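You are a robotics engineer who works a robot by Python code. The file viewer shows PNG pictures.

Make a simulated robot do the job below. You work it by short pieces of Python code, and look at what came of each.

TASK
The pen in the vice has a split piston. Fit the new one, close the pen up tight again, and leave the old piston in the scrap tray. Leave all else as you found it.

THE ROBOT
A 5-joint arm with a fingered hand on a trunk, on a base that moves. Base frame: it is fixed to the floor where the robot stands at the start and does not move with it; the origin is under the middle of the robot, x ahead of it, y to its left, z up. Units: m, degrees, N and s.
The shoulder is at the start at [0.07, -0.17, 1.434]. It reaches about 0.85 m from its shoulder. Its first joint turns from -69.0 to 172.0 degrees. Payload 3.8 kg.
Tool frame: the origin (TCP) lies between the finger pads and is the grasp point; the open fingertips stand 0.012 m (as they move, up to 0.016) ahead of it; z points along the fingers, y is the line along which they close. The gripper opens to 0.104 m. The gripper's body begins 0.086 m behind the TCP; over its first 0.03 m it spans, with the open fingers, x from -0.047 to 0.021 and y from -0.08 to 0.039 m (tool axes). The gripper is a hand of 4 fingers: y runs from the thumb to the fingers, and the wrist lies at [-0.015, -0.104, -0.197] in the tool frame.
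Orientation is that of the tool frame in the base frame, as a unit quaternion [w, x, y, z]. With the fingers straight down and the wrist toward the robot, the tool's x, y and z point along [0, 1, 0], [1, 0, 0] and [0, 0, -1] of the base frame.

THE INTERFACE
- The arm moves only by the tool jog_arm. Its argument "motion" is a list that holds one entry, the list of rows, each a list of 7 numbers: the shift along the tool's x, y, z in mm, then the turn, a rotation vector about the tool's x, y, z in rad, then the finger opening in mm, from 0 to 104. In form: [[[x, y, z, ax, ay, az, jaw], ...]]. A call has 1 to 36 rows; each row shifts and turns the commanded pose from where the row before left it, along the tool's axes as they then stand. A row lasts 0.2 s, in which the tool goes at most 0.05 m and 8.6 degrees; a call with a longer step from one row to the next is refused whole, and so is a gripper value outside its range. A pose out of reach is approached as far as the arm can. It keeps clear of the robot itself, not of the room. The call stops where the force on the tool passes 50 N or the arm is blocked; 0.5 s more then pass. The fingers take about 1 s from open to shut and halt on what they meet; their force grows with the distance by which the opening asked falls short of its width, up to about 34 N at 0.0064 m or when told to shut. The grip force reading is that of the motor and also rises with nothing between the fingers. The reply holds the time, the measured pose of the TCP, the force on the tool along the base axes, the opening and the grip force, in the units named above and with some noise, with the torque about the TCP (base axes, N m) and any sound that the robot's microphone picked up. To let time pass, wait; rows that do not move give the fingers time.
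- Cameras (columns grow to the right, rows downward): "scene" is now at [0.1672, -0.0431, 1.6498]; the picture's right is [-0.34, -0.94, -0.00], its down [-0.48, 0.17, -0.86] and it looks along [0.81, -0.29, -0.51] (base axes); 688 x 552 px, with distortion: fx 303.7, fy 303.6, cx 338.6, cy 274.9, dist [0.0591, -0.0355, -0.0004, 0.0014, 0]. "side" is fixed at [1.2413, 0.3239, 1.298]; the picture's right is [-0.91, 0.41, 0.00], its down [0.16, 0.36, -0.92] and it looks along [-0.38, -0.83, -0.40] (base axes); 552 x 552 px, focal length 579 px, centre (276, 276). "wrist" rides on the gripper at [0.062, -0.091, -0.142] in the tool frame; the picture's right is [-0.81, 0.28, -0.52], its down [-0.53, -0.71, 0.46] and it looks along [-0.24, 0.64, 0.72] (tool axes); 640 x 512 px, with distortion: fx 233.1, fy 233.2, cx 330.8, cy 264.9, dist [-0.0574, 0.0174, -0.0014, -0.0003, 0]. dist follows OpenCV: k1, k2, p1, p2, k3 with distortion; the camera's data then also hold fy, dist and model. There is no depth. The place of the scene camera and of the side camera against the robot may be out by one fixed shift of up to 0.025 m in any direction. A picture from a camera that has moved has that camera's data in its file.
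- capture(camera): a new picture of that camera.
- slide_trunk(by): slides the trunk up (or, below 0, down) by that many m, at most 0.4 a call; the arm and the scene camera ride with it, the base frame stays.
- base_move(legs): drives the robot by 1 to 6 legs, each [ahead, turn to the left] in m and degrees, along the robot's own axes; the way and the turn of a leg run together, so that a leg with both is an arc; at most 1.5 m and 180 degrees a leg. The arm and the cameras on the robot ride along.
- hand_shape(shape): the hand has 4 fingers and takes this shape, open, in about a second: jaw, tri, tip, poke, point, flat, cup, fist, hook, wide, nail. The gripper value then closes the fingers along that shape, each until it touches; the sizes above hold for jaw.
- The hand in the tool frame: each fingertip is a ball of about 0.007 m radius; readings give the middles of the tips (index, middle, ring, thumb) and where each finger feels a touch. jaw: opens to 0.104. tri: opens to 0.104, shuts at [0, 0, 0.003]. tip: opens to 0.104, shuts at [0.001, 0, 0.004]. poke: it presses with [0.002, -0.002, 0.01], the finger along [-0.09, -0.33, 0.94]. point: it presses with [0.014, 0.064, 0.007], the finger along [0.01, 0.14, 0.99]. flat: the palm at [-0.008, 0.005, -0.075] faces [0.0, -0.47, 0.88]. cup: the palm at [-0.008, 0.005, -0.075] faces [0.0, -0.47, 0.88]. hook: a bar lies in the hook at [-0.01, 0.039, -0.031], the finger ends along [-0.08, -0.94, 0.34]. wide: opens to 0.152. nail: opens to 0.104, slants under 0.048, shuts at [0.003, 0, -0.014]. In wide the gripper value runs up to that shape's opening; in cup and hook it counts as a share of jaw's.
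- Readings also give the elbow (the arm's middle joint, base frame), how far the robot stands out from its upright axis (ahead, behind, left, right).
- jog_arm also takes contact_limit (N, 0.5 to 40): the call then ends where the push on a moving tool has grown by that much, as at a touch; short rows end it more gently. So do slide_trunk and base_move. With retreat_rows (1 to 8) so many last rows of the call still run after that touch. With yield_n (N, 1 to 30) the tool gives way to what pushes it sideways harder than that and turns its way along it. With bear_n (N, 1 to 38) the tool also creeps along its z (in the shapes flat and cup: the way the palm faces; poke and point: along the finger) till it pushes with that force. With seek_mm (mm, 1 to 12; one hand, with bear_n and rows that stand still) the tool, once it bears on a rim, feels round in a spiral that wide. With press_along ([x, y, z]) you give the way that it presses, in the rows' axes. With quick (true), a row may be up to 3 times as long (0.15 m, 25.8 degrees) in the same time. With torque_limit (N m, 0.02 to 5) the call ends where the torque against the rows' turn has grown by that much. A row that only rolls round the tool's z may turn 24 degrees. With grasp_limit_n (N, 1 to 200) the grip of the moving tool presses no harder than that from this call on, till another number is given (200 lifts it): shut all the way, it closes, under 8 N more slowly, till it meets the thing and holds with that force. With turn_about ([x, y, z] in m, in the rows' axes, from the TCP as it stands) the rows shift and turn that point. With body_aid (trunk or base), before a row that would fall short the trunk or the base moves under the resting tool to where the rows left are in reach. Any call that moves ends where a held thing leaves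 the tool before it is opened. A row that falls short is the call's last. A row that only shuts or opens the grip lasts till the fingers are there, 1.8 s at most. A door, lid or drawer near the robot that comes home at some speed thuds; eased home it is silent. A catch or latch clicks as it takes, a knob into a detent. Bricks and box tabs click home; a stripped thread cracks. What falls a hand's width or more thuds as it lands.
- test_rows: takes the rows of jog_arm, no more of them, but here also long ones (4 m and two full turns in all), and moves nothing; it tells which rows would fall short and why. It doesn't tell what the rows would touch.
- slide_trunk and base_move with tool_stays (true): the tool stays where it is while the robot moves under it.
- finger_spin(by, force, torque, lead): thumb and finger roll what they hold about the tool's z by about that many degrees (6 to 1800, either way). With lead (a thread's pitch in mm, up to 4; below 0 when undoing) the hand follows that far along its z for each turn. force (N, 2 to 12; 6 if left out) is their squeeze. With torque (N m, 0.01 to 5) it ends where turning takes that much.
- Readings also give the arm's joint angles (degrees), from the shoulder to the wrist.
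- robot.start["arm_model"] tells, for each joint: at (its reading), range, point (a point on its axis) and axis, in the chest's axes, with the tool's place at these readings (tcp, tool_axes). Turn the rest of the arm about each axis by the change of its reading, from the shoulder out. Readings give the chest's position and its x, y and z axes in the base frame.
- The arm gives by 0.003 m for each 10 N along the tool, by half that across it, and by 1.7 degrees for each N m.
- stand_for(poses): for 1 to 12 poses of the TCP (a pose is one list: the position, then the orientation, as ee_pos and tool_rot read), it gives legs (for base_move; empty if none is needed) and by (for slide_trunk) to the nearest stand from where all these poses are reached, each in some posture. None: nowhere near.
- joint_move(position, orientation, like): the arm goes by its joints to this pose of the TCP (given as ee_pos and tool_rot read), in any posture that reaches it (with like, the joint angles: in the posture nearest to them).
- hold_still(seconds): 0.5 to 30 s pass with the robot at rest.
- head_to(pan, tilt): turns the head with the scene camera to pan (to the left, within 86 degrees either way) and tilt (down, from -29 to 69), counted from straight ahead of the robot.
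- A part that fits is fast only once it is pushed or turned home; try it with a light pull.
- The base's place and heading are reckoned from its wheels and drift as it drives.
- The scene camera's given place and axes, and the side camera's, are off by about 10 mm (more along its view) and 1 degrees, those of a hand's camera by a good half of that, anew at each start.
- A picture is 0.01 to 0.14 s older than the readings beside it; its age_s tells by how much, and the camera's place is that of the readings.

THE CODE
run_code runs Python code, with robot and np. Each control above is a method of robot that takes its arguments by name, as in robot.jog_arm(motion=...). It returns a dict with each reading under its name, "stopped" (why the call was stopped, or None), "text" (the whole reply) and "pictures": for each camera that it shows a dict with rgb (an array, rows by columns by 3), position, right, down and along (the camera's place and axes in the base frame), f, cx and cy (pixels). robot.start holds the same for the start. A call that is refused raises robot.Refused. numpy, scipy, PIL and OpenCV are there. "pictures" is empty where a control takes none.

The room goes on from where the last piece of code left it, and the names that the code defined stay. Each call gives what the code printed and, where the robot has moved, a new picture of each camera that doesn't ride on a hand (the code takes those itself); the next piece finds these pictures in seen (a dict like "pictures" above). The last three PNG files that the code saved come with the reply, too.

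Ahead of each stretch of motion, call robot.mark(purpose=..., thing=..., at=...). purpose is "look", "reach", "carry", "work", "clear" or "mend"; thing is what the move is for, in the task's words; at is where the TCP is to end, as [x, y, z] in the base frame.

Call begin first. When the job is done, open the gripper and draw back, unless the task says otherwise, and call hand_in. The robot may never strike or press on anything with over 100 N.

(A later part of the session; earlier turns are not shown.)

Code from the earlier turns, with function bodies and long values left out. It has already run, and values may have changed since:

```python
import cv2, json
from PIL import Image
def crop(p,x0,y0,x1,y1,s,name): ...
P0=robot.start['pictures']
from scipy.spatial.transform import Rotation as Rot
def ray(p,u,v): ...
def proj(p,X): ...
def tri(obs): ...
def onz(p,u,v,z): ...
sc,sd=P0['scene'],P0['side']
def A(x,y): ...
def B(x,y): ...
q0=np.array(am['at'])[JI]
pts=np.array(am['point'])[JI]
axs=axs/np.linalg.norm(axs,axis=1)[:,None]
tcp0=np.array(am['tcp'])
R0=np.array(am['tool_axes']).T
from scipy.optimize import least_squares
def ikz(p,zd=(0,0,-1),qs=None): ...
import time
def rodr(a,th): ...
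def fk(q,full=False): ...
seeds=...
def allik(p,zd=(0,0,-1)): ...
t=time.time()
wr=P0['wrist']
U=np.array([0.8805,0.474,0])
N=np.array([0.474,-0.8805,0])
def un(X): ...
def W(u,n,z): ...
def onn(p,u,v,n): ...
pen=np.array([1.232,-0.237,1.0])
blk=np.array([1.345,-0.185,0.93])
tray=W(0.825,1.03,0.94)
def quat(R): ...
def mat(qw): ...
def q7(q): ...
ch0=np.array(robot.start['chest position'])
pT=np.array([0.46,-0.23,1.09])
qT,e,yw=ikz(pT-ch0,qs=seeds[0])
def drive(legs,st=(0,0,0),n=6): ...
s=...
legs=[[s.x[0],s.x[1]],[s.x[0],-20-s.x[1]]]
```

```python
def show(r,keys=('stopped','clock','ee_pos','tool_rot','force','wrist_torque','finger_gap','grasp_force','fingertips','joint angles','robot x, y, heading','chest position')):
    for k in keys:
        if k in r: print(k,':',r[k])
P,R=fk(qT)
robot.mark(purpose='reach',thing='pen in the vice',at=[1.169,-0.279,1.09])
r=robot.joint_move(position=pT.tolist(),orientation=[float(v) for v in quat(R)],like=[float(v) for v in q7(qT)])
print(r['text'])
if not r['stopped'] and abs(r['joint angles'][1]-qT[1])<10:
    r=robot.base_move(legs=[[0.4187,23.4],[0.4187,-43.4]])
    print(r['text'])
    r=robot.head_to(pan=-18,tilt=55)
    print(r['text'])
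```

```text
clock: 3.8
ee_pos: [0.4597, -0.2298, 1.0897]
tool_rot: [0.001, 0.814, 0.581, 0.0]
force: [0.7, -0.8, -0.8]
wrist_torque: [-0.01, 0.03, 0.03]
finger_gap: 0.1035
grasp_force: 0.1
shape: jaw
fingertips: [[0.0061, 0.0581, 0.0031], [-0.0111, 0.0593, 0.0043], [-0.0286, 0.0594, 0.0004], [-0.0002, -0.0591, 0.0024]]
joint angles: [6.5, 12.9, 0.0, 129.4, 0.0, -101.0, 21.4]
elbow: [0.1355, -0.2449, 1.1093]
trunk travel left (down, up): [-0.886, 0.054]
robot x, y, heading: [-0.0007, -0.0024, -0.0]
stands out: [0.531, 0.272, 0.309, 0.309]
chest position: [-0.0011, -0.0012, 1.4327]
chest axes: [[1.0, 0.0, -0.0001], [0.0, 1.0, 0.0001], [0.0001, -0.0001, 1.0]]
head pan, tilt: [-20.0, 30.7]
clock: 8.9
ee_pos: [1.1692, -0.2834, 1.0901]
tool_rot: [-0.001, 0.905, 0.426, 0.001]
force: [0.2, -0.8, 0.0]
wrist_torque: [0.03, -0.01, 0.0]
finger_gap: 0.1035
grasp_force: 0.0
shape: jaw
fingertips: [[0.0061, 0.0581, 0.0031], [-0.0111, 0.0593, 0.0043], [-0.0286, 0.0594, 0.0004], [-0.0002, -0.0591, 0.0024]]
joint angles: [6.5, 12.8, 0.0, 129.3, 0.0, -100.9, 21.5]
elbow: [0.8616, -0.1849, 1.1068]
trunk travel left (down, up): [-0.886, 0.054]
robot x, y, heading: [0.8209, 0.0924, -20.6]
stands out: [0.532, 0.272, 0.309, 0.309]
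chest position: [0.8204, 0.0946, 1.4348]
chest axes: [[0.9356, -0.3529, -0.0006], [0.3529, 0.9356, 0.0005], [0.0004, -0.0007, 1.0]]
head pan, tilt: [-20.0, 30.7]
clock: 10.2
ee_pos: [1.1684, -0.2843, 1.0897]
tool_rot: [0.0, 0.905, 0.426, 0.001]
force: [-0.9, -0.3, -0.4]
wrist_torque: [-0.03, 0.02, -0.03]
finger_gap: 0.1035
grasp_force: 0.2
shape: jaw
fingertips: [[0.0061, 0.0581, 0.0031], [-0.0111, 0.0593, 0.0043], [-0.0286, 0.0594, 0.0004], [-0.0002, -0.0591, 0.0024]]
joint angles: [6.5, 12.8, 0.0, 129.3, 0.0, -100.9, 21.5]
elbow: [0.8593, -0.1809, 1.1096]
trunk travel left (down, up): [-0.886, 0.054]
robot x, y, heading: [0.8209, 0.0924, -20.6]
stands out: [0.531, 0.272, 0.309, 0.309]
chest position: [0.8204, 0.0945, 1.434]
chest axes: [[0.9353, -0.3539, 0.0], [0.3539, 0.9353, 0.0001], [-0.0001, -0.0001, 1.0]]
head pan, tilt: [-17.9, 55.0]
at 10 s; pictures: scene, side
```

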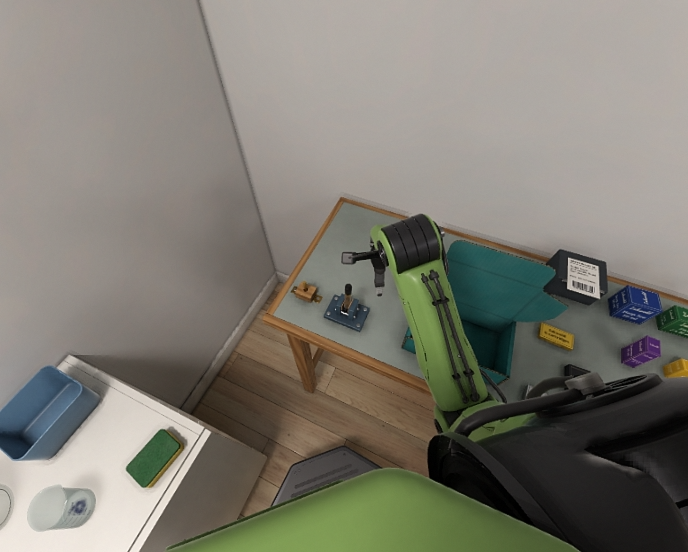

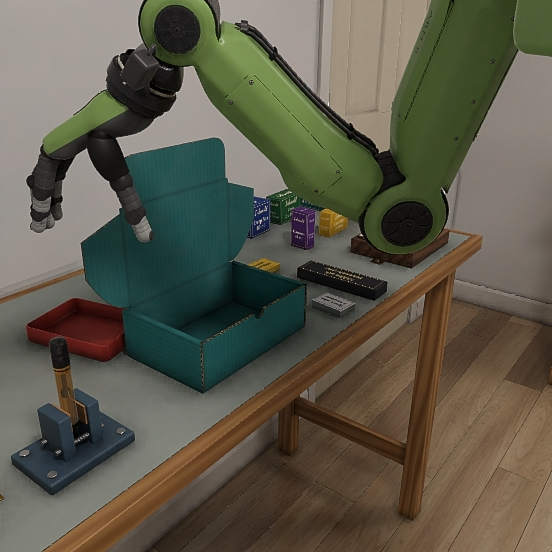

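```python
def cap(c,n=1):
    rs=[robot.capture(camera=c) for i in range(n)]
    p=dict(rs[-1]['pictures'][c])
    if n>1: p['rgb']=np.mean([x['pictures'][c]['rgb'].astype(float) for x in rs],0).round().astype(np.uint8)
    p['r']={k:v for k,v in rs[-1].items() if k!='pictures'}
    return p
w1=cap('wrist',3);s1=cap('side',3);c1=cap('scene',3)
print(w1['r']['text'])
print({a:b for a,b in w1.items() if a not in('rgb','r')})
print({a:b for a,b in c1.items() if a not in('rgb','r')})
crop(w1,0,0,640,512,2,'a.png')
crop(c1,270,240,410,345,8,'b.png')
crop(s1,0,130,200,260,6,'c.png')
def tips(r):
    R=mat(r['tool_rot']);return np.array(r['ee_pos'])+np.array(r['fingertips'])@R.T
print(tips(r));print(proj(s1,tips(r)));print(proj(w1,tips(r)));print(proj(c1,tips(r)))
```

```text
taken
{'position': array([ 1.1372, -0.1776,  1.2312]), 'right': array([-0.3048, -0.8   ,  0.5168]), 'down': array([-0.8892,  0.0447, -0.4552]), 'along': array([ 0.3411, -0.5984, -0.725 ]), 'f': 233.1, 'cx': 330.8, 'cy': 264.9, 'fy': 233.2, 'dist': array([-0.0574,  0.0174, -0.0014, -0.0003,  0.    ]), 'model': 'radial', 'age_s': 0.108}
{'position': array([0.9399, 0.0174, 1.6026]), 'right': array([-0.6247, -0.7809, -0.0001]), 'down': array([-0.64 ,  0.512, -0.573]), 'along': array([ 0.4475, -0.3578, -0.8196]), 'f': 303.7, 'cx': 338.6, 'cy': 274.9, 'fy': 303.6, 'dist': array([ 0.0591, -0.0355, -0.0004,  0.0014,  0.    ]), 'model': 'radial', 'age_s': 0.12}
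[[ 1.2171 -0.3166  1.0867]
 [ 1.207  -0.3306  1.0854]
 [ 1.196  -0.3442  1.0893]
 [ 1.1227 -0.2468  1.0872]]
[[ 52.4911 236.4578]
 [ 61.0438 232.39  ]
 [ 69.5543 224.2582]
 [153.8062 243.8347]]
[[343.9811 252.5063]
 [357.991  262.1719]
 [374.7116 270.0127]
 [306.9746 387.3785]]
[[378.6677 250.8118]
 [386.4439 250.8309]
 [394.7371 249.7501]
 [385.448  296.7549]]
at 10 s; pictures: a.png, b.png, c.png
```

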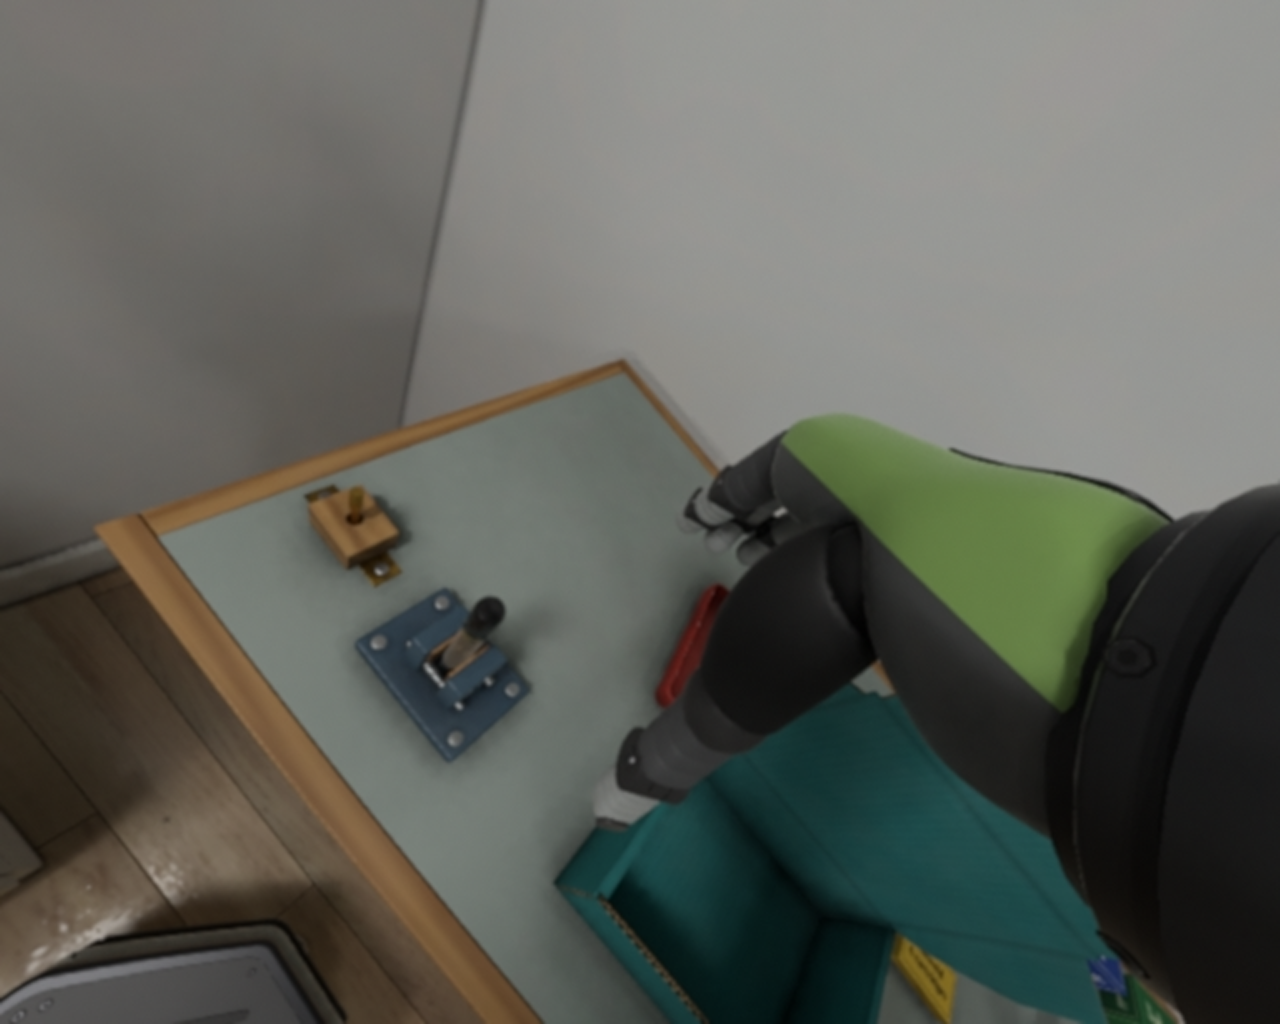

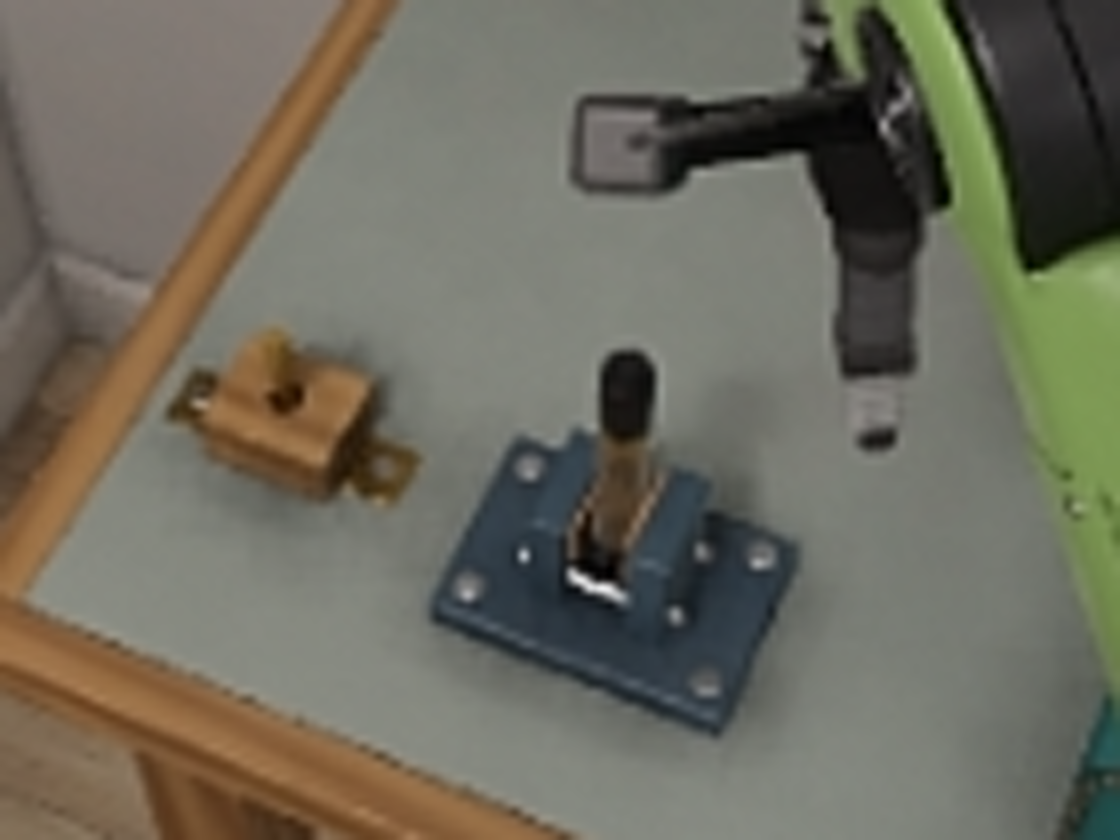

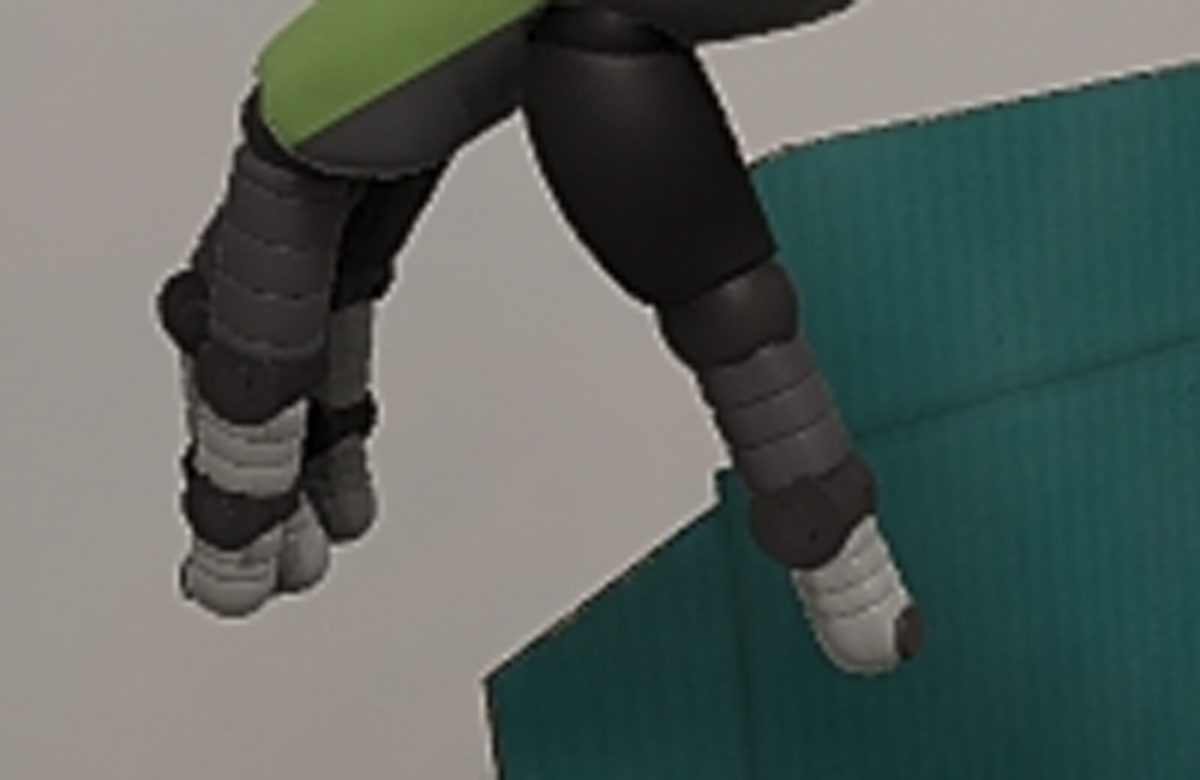

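```python
from PIL import ImageDraw
def zoom(p,x0,y0,x1,y1,s,name,pts=None,gain=1.0,grid=10,gamma=1.0):
    im=p['rgb'] if isinstance(p,dict) else p
    c=cv2.resize(np.ascontiguousarray(im[y0:y1,x0:x1]),None,fx=s,fy=s,interpolation=cv2.INTER_CUBIC).astype(float)
    c=np.clip(255*(c/255*gain)**gamma,0,255).astype(np.uint8)
    I=Image.fromarray(c);d=ImageDraw.Draw(I)
    if grid:
        for x in range((x0//grid+1)*grid,x1,grid):
            X=(x-x0+.5)*s;d.line([X,0,X,8],fill=(255,255,0));d.text((X+2,8),str(x),fill=(255,255,0))
        for y in range((y0//grid+1)*grid,y1,grid):
            Y=(y-y0+.5)*s;d.line([0,Y,8,Y],fill=(255,255,0));d.text((10,Y-5),str(y),fill=(255,255,0))
    if pts is not None:
        for u,v in np.atleast_2d(pts):
            X=(u-x0+.5)*s;Y=(v-y0+.5)*s
            d.line([X-4,Y,X+4,Y],fill=(255,0,255));d.line([X,Y-4,X,Y+4],fill=(255,0,255))
    if name: I.save(name)
    return I
w1=cap('wrist',8);s1=cap('side',8);c1=cap('scene',8)
zoom(w1,140,230,280,390,8,'a.png',gamma=0.8)
zoom(s1,0,325,140,505,7,'b.png',gamma=0.7)
zoom(s1,40,330,100,430,12,'c.png',gamma=0.6)
```

```text
at 10 s; pictures: a.png, b.png, c.png
```

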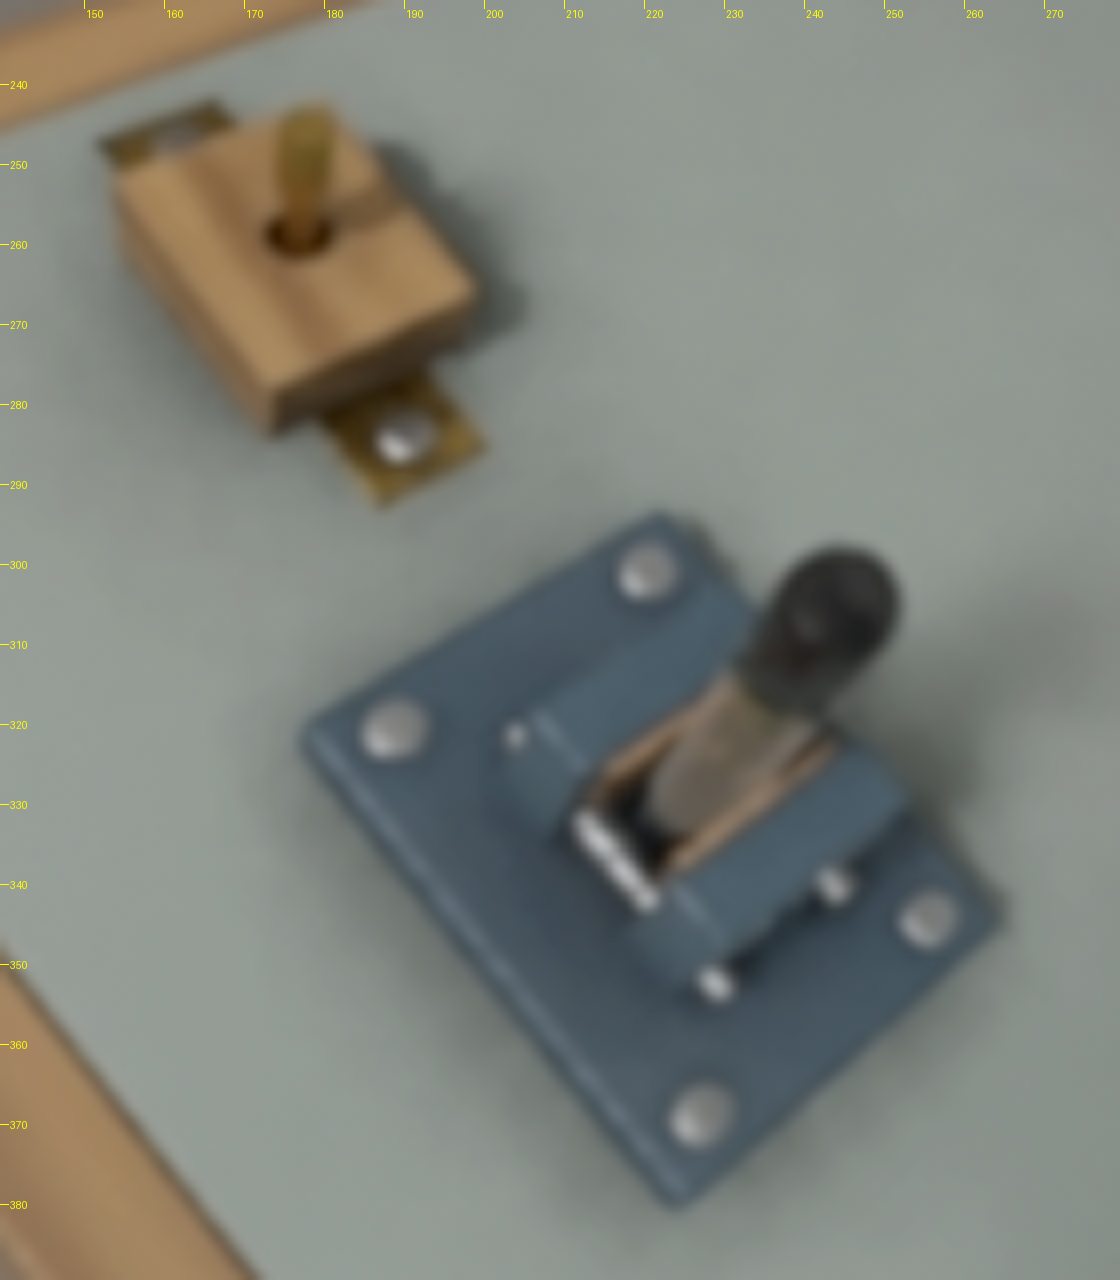

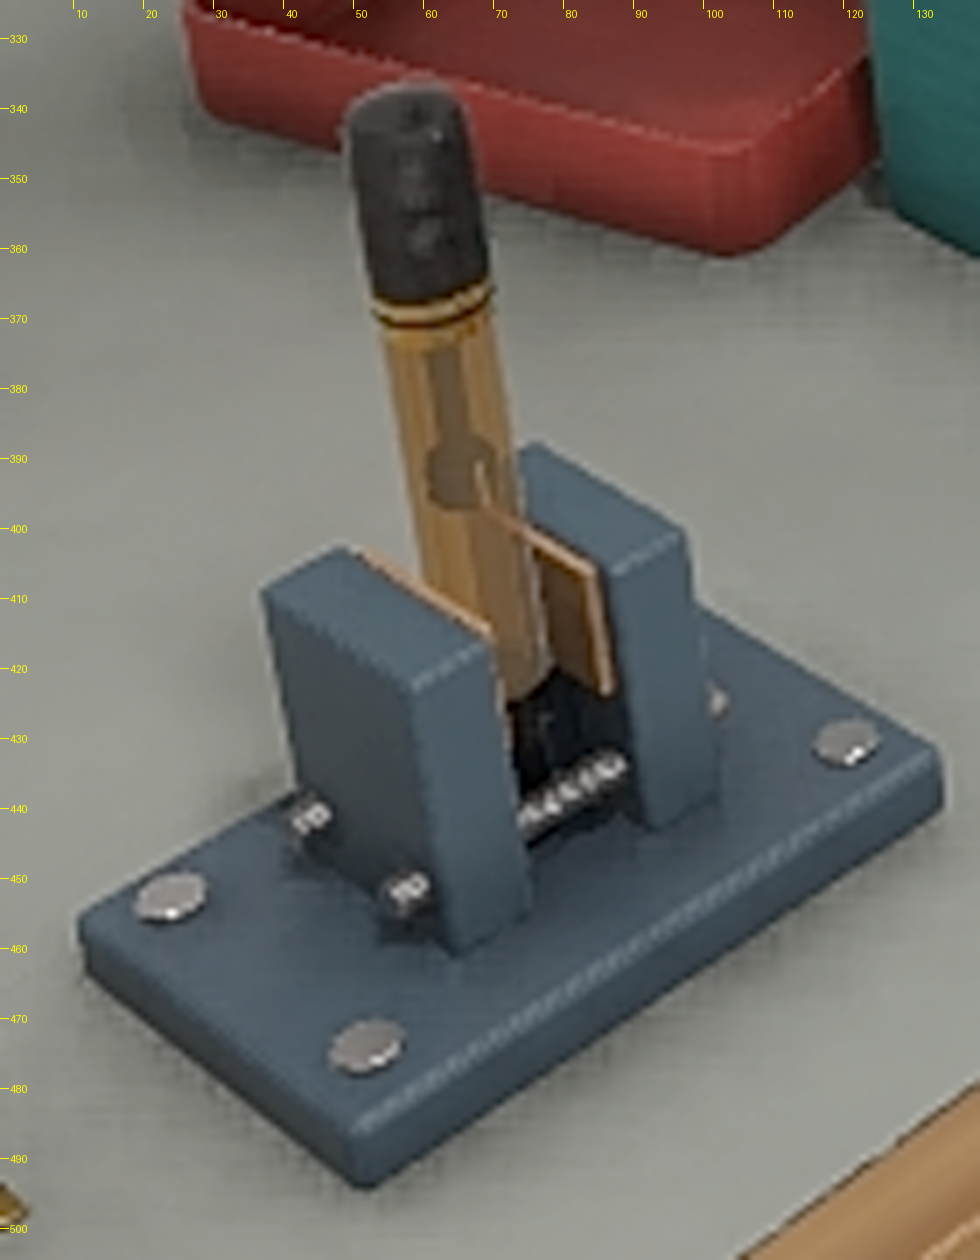

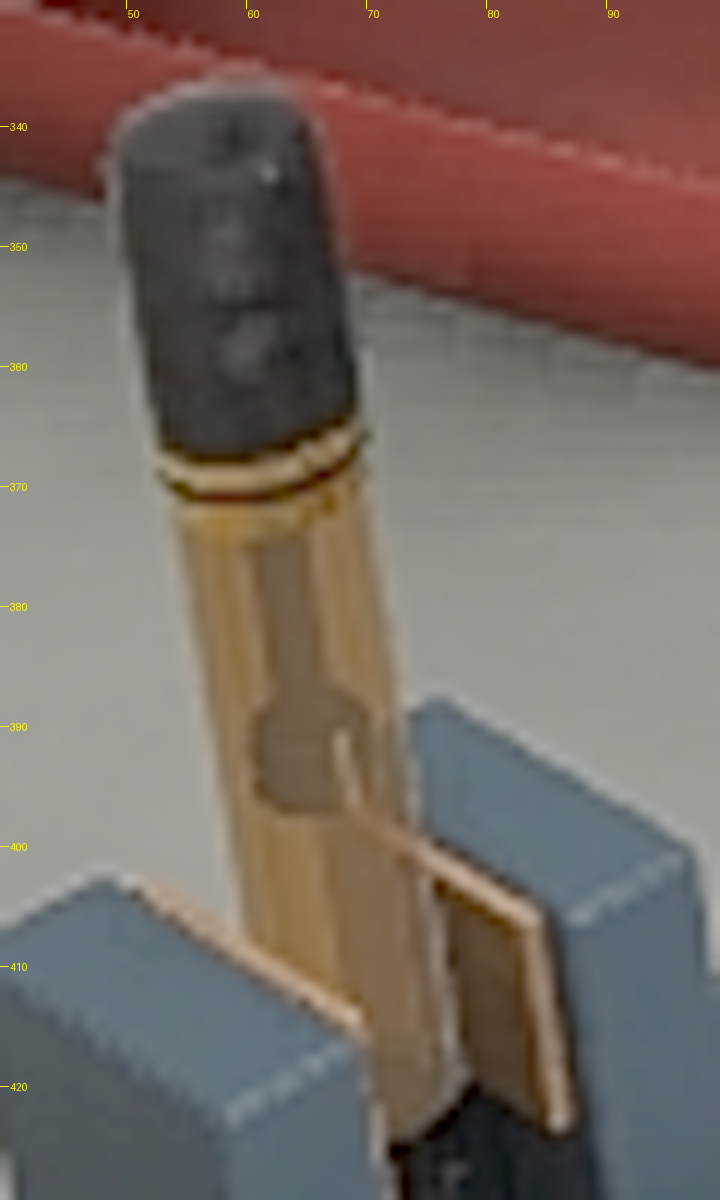

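```python
def Z(x0,y0,s): return lambda x,y:(x0+(x+.5)/s-.5,y0+(y+.5)/s-.5)
OBS=[]  # (picture, cam, feature, u, v, sigma)
def add(p,camn,z,sig=0.4,**f):
    for k,(x,y) in f.items(): OBS.append((p,camn,k,*z(x,y),sig))
add(w1,'wrist',Z(140,230,8),sFL=(395,731),sBL=(647,572),sFR=(701,1116),sBR=(928,919),tab=(407,436),hole=(299,236))
add(w1,'wrist',Z(140,230,8),0.8,captop=(848,597),ptop=(307,122))
add(s1,'side',Z(0,325,7),sFL=(367,1045),sBL=(171,897),sFR=(846,742))
add(s1,'side',Z(40,330,12),0.7,captop=(212,128))
add(c1,'scene',Z(270,240,8),sFL=(468,587),sBL=(529,467),sFR=(707,682),sBR=(761,554),tab=(385,468),hole=(286,398))
add(c1,'scene',Z(270,240,8),0.8,captop=(628,372),ptop=(272,343))
zoom(w1,260,380,360,480,10,'a.png',gamma=0.7)
zoom(s1,170,260,330,410,7,'b.png',gamma=0.7)
zoom(w1,290,160,400,300,8,'c.png',pts=proj(w1,tips(r)),gamma=0.8)
```

```text
at 10 s; pictures: a.png, b.png, c.png
```

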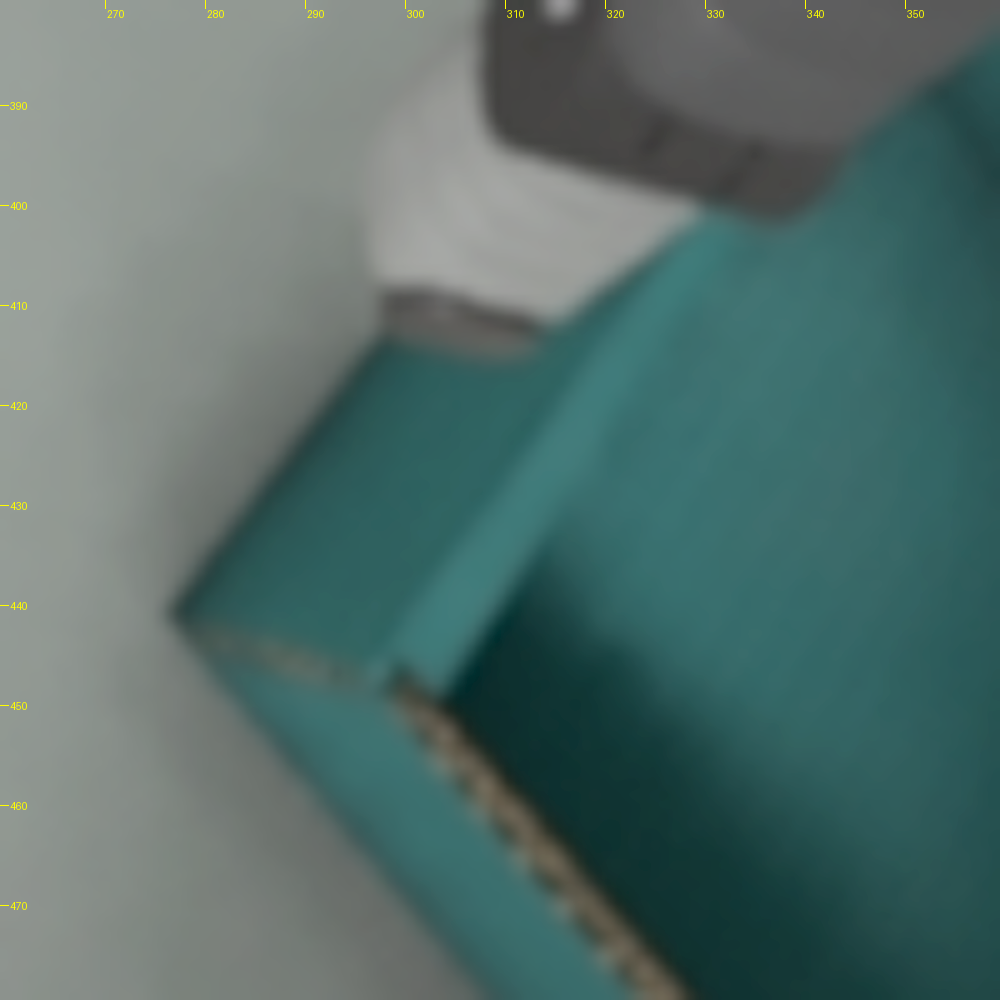

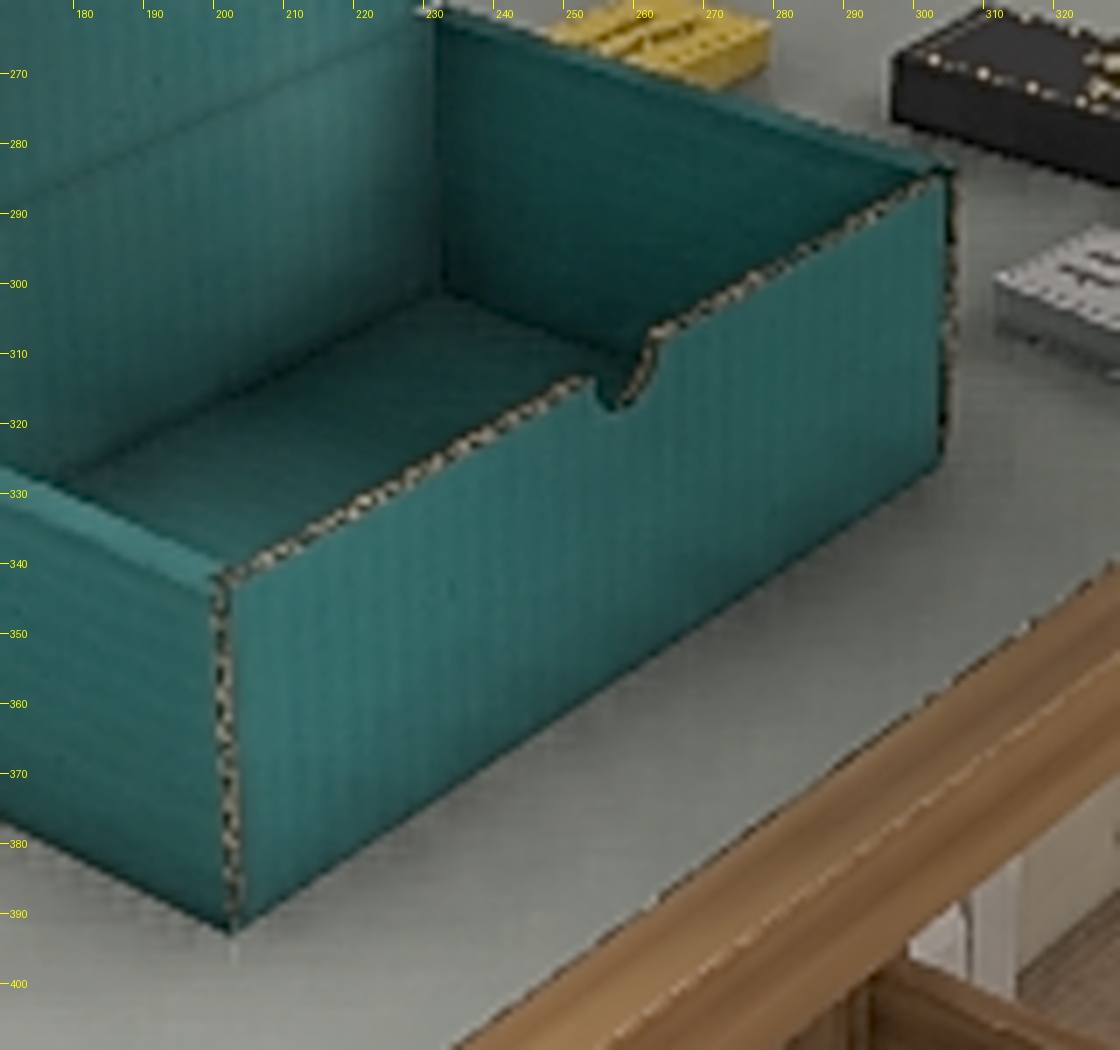

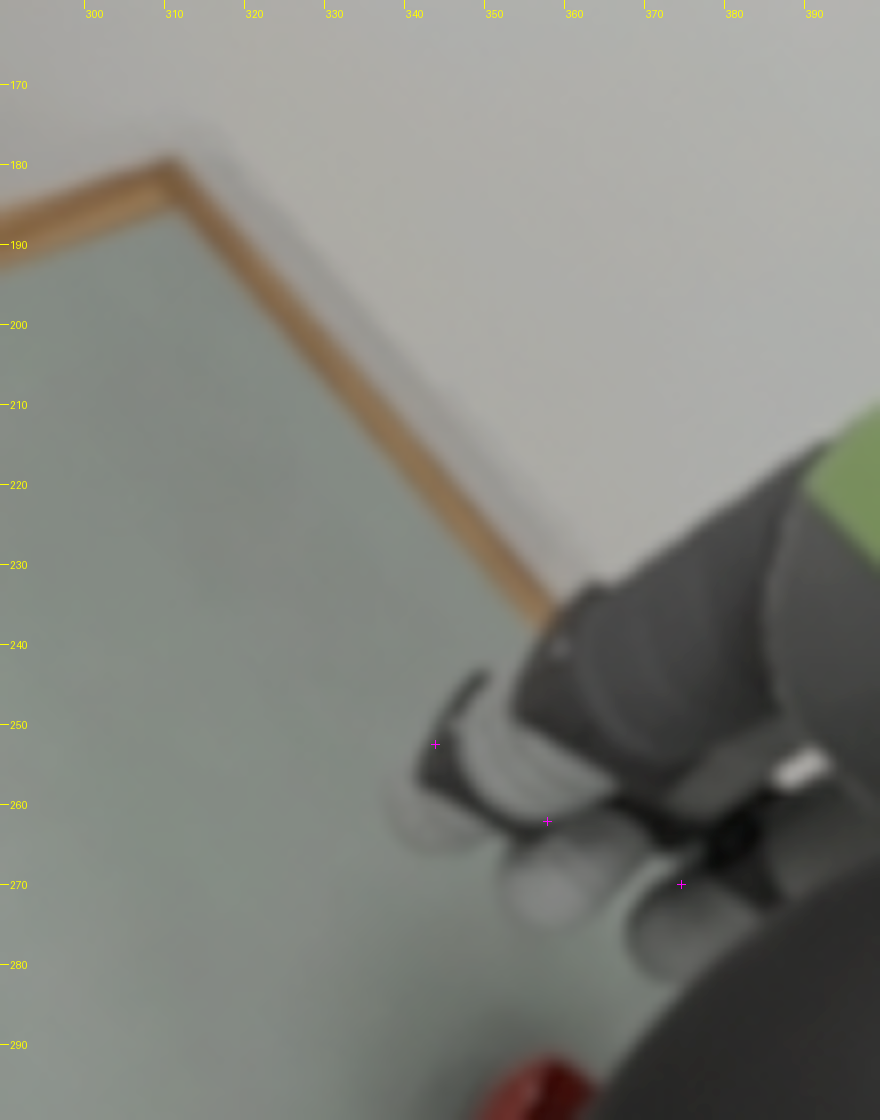

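```python
add(w1,'wrist',Z(260,380,10),0.7,boxB=(168,612),boxT=(386,686))
add(s1,'side',Z(170,260,7),0.7,boxB=(232,935),boxT=(222,582))
KN=[] # (picture, cam, X, u, v, sigma)
T1=tips(r)
for X,uv,sg in [(T1[0],(344.3,259.2),.8),(T1[1],(358.7,268.6),.8),(T1[2],(374.6,275.7),.8),(T1[3],(307,399),1.5)]: KN.append((w1,'wrist',X,*uv,sg))
for X,uv,sg in [(T1[0],(38,225.3),1),(T1[3],(143.7,234.3),1),(T1[2],(56.5,213.5),1.2)]: KN.append((s1,'side',X,*uv,sg))
KN.append((c1,'scene',T1[3],*Z(270,240,8)(876,420),1.0))
CAMS=['wrist','side','scene']
def corr(p,d):
    Rc=np.stack([p['right'],p['down'],p['along']],1)
    u,_,vt=np.linalg.svd(Rc);Rc=u@vt
    Rn=Rc@Rot.from_rotvec(d[3:6]).as_matrix()
    q={k:v for k,v in p.items()}
    q['position']=np.array(p['position'])+Rc@d[:3];q['right'],q['down'],q['along']=Rn.T
    return q
def fit(verbose=True,extra=None,psig=(0.0004,0.0015)):
    global CD,FX,PD
    names=sorted({o[2] for o in OBS})
    pics=[];
    for o in OBS+KN:
        if o[1]=='wrist' and not any(o[0] is p for p in pics): pics.append(o[0])
    X0=[]
    for n in names:
        ob=[(o[0],o[3],o[4]) for o in OBS if o[2]==n]
        X0.append(FX[n] if 'FX' in globals() and n in FX else tri(ob)[0])
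    x0=np.r_[np.zeros(18),np.ravel(X0),np.zeros(6*len(pics))]
    nn=18+3*len(names)
    def unpack(x):
        return {c:x[6*i:6*i+6] for i,c in enumerate(CAMS)},{n:x[18+3*i:21+3*i] for i,n in enumerate(names)},{id(p):x[nn+6*i:nn+6+6*i] for i,p in enumerate(pics)}
    def res(x):
        cd,fx,pd=unpack(x);out=[];cache={}
        def g(p,c,own):
            k=(id(p),own)
            if k not in cache: cache[k]=corr(p,cd[c]+(pd[id(p)] if c=='wrist' and not own else 0))
            return cache[k]
        for p,c,n,u,v,sg in OBS: out+=list((proj(g(p,c,False),fx[n])[0]-[u,v])/sg)
        for p,c,X,u,v,sg in KN: out+=list((proj(g(p,c,True),X)[0]-[u,v])/sg)
        out+=list(cd['wrist']/np.r_[[0.005]*3,[0.01]*3])+list(cd['side']/np.r_[[0.02]*3,[0.02]*3])+list(cd['scene']/np.r_[[0.015]*3,[0.017]*3])
        for d in pd.values(): out+=list(d/np.r_[[psig[0]]*3,[psig[1]]*3])
        zs=[fx[k][2] for k in ('sFL','sBL','sFR','sBR')]
        out+=list((np.array(zs)-np.mean(zs))/0.0002)
        if extra: out+=list(extra(fx))
        return np.array(out)
    s=least_squares(res,x0,x_scale=0.001,loss='soft_l1')
    CD,FX,PD=unpack(s.x)
    cov=np.linalg.inv(s.jac.T@s.jac);sdv=np.sqrt(np.diag(cov))
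    if verbose:
        for c in CAMS: print(c,CD[c][:3]*1000,np.degrees(CD[c][3:]))
        for i,n in enumerate(names): print(n,FX[n],'+-',(sdv[18+3*i:21+3*i]*1000).round(1))
        rr=s.fun[:2*(len(OBS)+len(KN))].reshape(-1,2)
        print('rms',np.sqrt((rr**2).mean()))
        for o,e in zip(OBS+KN,rr):
            if np.abs(e).max()>2: print('  big',o[1],o[2],e*o[5])
def C(p,c): return corr(p,CD[c]+(PD.get(id(p),0) if c=='wrist' else 0))
vert=lambda fx: list((fx['boxB'][:2]-fx['boxT'][:2])/0.001)+list((fx['hole'][:2]-fx['ptop'][:2])/0.001)+list((np.mean([fx[k][:2] for k in ('sFL','sBL','sFR','sBR')],0)-fx['captop'][:2])/0.001)
fit(extra=vert)
print(np.mean([FX[k] for k in ('sFL','sBL','sFR','sBR')],0))
```

```text
wrist [-0.9253 -4.6744  2.036 ] [ 0.3406  0.223  -0.0281]
side [-1.1304  2.5741 21.9058] [-0.4752  0.6397 -0.4514]
scene [ 6.4798  1.021  -2.6399] [-0.7773  0.5812  0.0913]
boxB [ 1.0531 -0.301   0.8396] +- [2.2 2.7 4.7]
boxT [ 1.0525 -0.3008  0.9154] +- [2.  2.6 3.6]
captop [ 1.2187 -0.2528  0.9839] +- [1.1 1.8 2.1]
hole [ 1.3395 -0.2005  0.8674] +- [5.1 2.2 9.1]
ptop [ 1.3397 -0.2003  0.9074] +- [5.2 2.2 8.4]
sBL [ 1.2698 -0.2551  0.8545] +- [1.8 2.1 3.7]
sBR [ 1.1921 -0.2958  0.8545] +- [1.3 2.3 3.7]
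sFL [ 1.2455 -0.2093  0.8545] +- [1.6 1.9 3.7]
sFR [ 1.1677 -0.2497  0.8546] +- [1.3 2.  3.7]
tab [ 1.305  -0.2169  0.8481] +- [4.3 2.4 9.4]
rms 0.27710141333413657
[ 1.2188 -0.2524  0.8545]
at 10 s; pictures: none, as the robot has not moved
```

```python
LAST=r
def chest(r=None):
    r=r or LAST
    Rc=np.array(r['chest axes']).T;u,_,vt=np.linalg.svd(Rc);return np.array(r['chest position']),u@vt
CHP=np.array([0.8204,0.0945,1.434]);CHR=Rot.from_euler('z',-20.72,degrees=True).as_matrix()
def pose_at(p,zd=(0,0,-1),qs=None):
    cp=CHP.copy();cp[2]=LAST['chest position'][2]
    q,e,y=ikz(CHR.T@(np.array(p)-cp),CHR.T@np.array(zd,float),seeds[0] if qs is None else qs)
    assert e<2e-3,(p,e,q)
    return CHR@fk(q)[1],q
def rows_for(poses,jaws,start=None):
    p,R=start if start is not None else (np.array(LAST['ee_pos']),mat(LAST['tool_rot']))
    rows=[]
    for (p2,R2),j in zip(poses,jaws):
        rows.append([*map(float,R.T@(p2-p)*1000),*map(float,Rot.from_matrix(R.T@R2).as_rotvec()),float(j)]);p,R=p2,R2
    return rows
from scipy.interpolate import PchipInterpolator
def path(wps,n,ease=True):
    wps=np.array(wps,float);d=np.r_[0,np.cumsum(np.linalg.norm(np.diff(wps[:,:3],axis=0),axis=1))];d/=d[-1]
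    t=np.arange(1,n+1)/n
    if ease: t=0.35*t+0.65*(t*t*(3-2*t))
    return PchipInterpolator(d,wps)(t),t
def jog(rows,**k):
    global LAST
    LAST=robot.jog_arm(motion=[rows],**k);return LAST
def brief(r):
    R=mat(r['tool_rot'])
    print('\n'.join(l for l in r['text'].split('\n') if not l.startswith(('elbow','trunk','robot x','stands','chest ax','head','shape'))));print('z axis',R[:,2],'yaw',round(np.degrees(np.arctan2(R[1,1],R[0,1])),2))
robot.mark(purpose='reach',thing="pen's end cap",at=[1.2187,-0.2528,0.972])
LAST=robot.hand_shape(shape='tip');brief(LAST)
p0=np.array(LAST['ee_pos'])
ps,t=path([p0,[1.200,-0.264,1.062],[1.2180,-0.2535,1.018]],7)
poses=[(p,pose_at(p)[0]) for p in ps]
rows=rows_for(poses,104+(42-104)*t)
print(np.array(rows));print(robot.test_rows(motion=[rows])['text'])
```

```text
clock: 11.1
ee_pos: [1.1685, -0.2843, 1.0897]
tool_rot: [0.0, 0.905, 0.426, 0.001]
force: [0.5, 0.2, 0.8]
wrist_torque: [0.01, -0.03, -0.01]
finger_gap: 0.1033
grasp_force: 0.1
fingertips: [[0.0009, 0.0582, 0.0034], [-0.0089, -0.0043, -0.045], [-0.0255, -0.0074, -0.0503], [-0.0002, -0.0591, 0.0024]]
joint angles: [6.5, 12.9, 0.0, 129.3, 0.0, -100.9, 21.5]
chest position: [0.8204, 0.0945, 1.434]
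z axis [ 0.0018  0.0009 -1.    ] yaw -39.59
[[ 7.5499  2.3214  3.9003  0.0009 -0.0018 -0.0243 98.6676]
 [11.4619  3.8682  7.4835 -0.      0.     -0.0495 89.8105]
 [11.7133  4.744  10.7839  0.     -0.     -0.0498 78.8385]
 [ 9.2181  4.5212 13.1548  0.      0.     -0.039  67.1615]
 [ 7.0555  3.8907 14.6217 -0.      0.     -0.0298 56.1895]
 [ 4.3191  2.6763 13.2538 -0.     -0.     -0.0186 47.3324]
 [ 1.8596  1.3065  8.5178  0.      0.     -0.0084 42.    ]]
every row is in reach
fingertips at the last pose, as now bent (base frame): [[1.27, -0.278, 1.015], [1.21, -0.258, 1.063], [1.199, -0.271, 1.069], [1.165, -0.225, 1.016]]
at 11 s; pictures: scene, side
```

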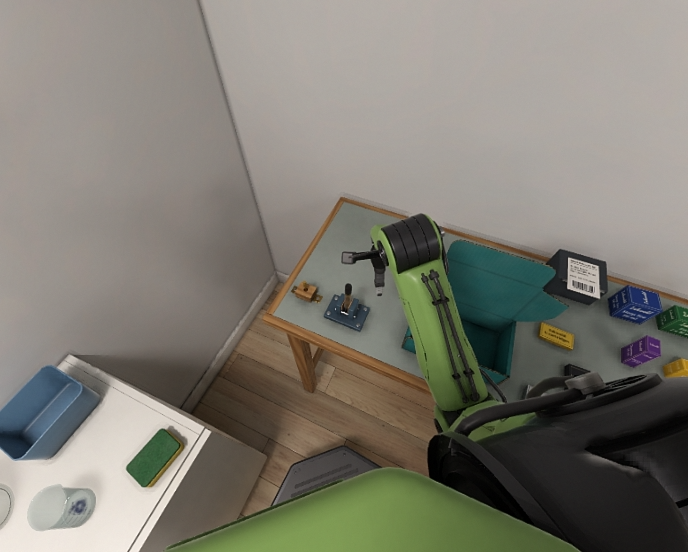

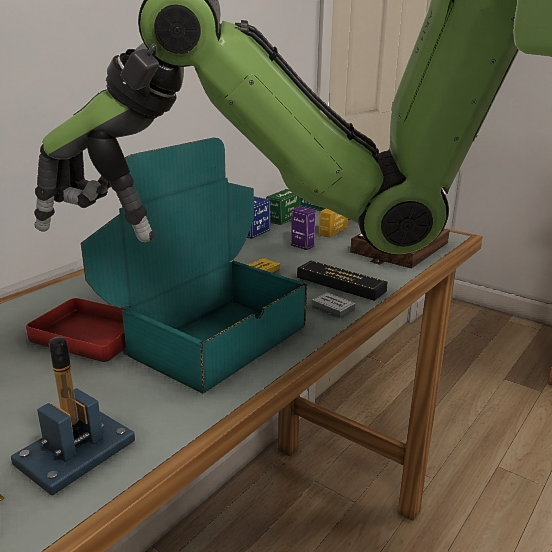

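```python
r2=jog(rows);brief(r2)
w2=cap('wrist',8);s2=cap('side',8);c2=cap('scene',4)
T2=tips(r2)
zoom(w2,200,220,400,440,6,'a.png',pts=proj(C(w2,'wrist'),np.r_[T2,[FX[k] for k in FX]]),gamma=0.8)
zoom(s2,0,250,130,400,8,'b.png',pts=proj(C(s2,'side'),np.r_[T2,[FX[k] for k in FX]]),gamma=0.7)
```

```text
clock: 13.7
ee_pos: [1.2169, -0.2534, 1.0187]
tool_rot: [-0.001, 0.851, 0.525, 0.0]
force: [1.0, -0.5, 0.0]
wrist_torque: [0.05, -0.01, 0.0]
finger_gap: 0.0435
grasp_force: 0.1
fingertips: [[0.0013, 0.0276, 0.0042], [-0.0088, -0.004, -0.0465], [-0.0246, -0.0069, -0.0546], [-0.0006, -0.0291, 0.0031]]
joint angles: [5.1, 4.2, 0.0, 115.1, 0.0, -83.5, 7.1]
joints allow a turn about the tool's z of: [0.0, 0.0]
chest position: [0.8206, 0.0944, 1.434]
z axis [-0.0011  0.0017 -1.    ] yaw -26.66
at 14 s; pictures: scene, side, a.png, b.png
```

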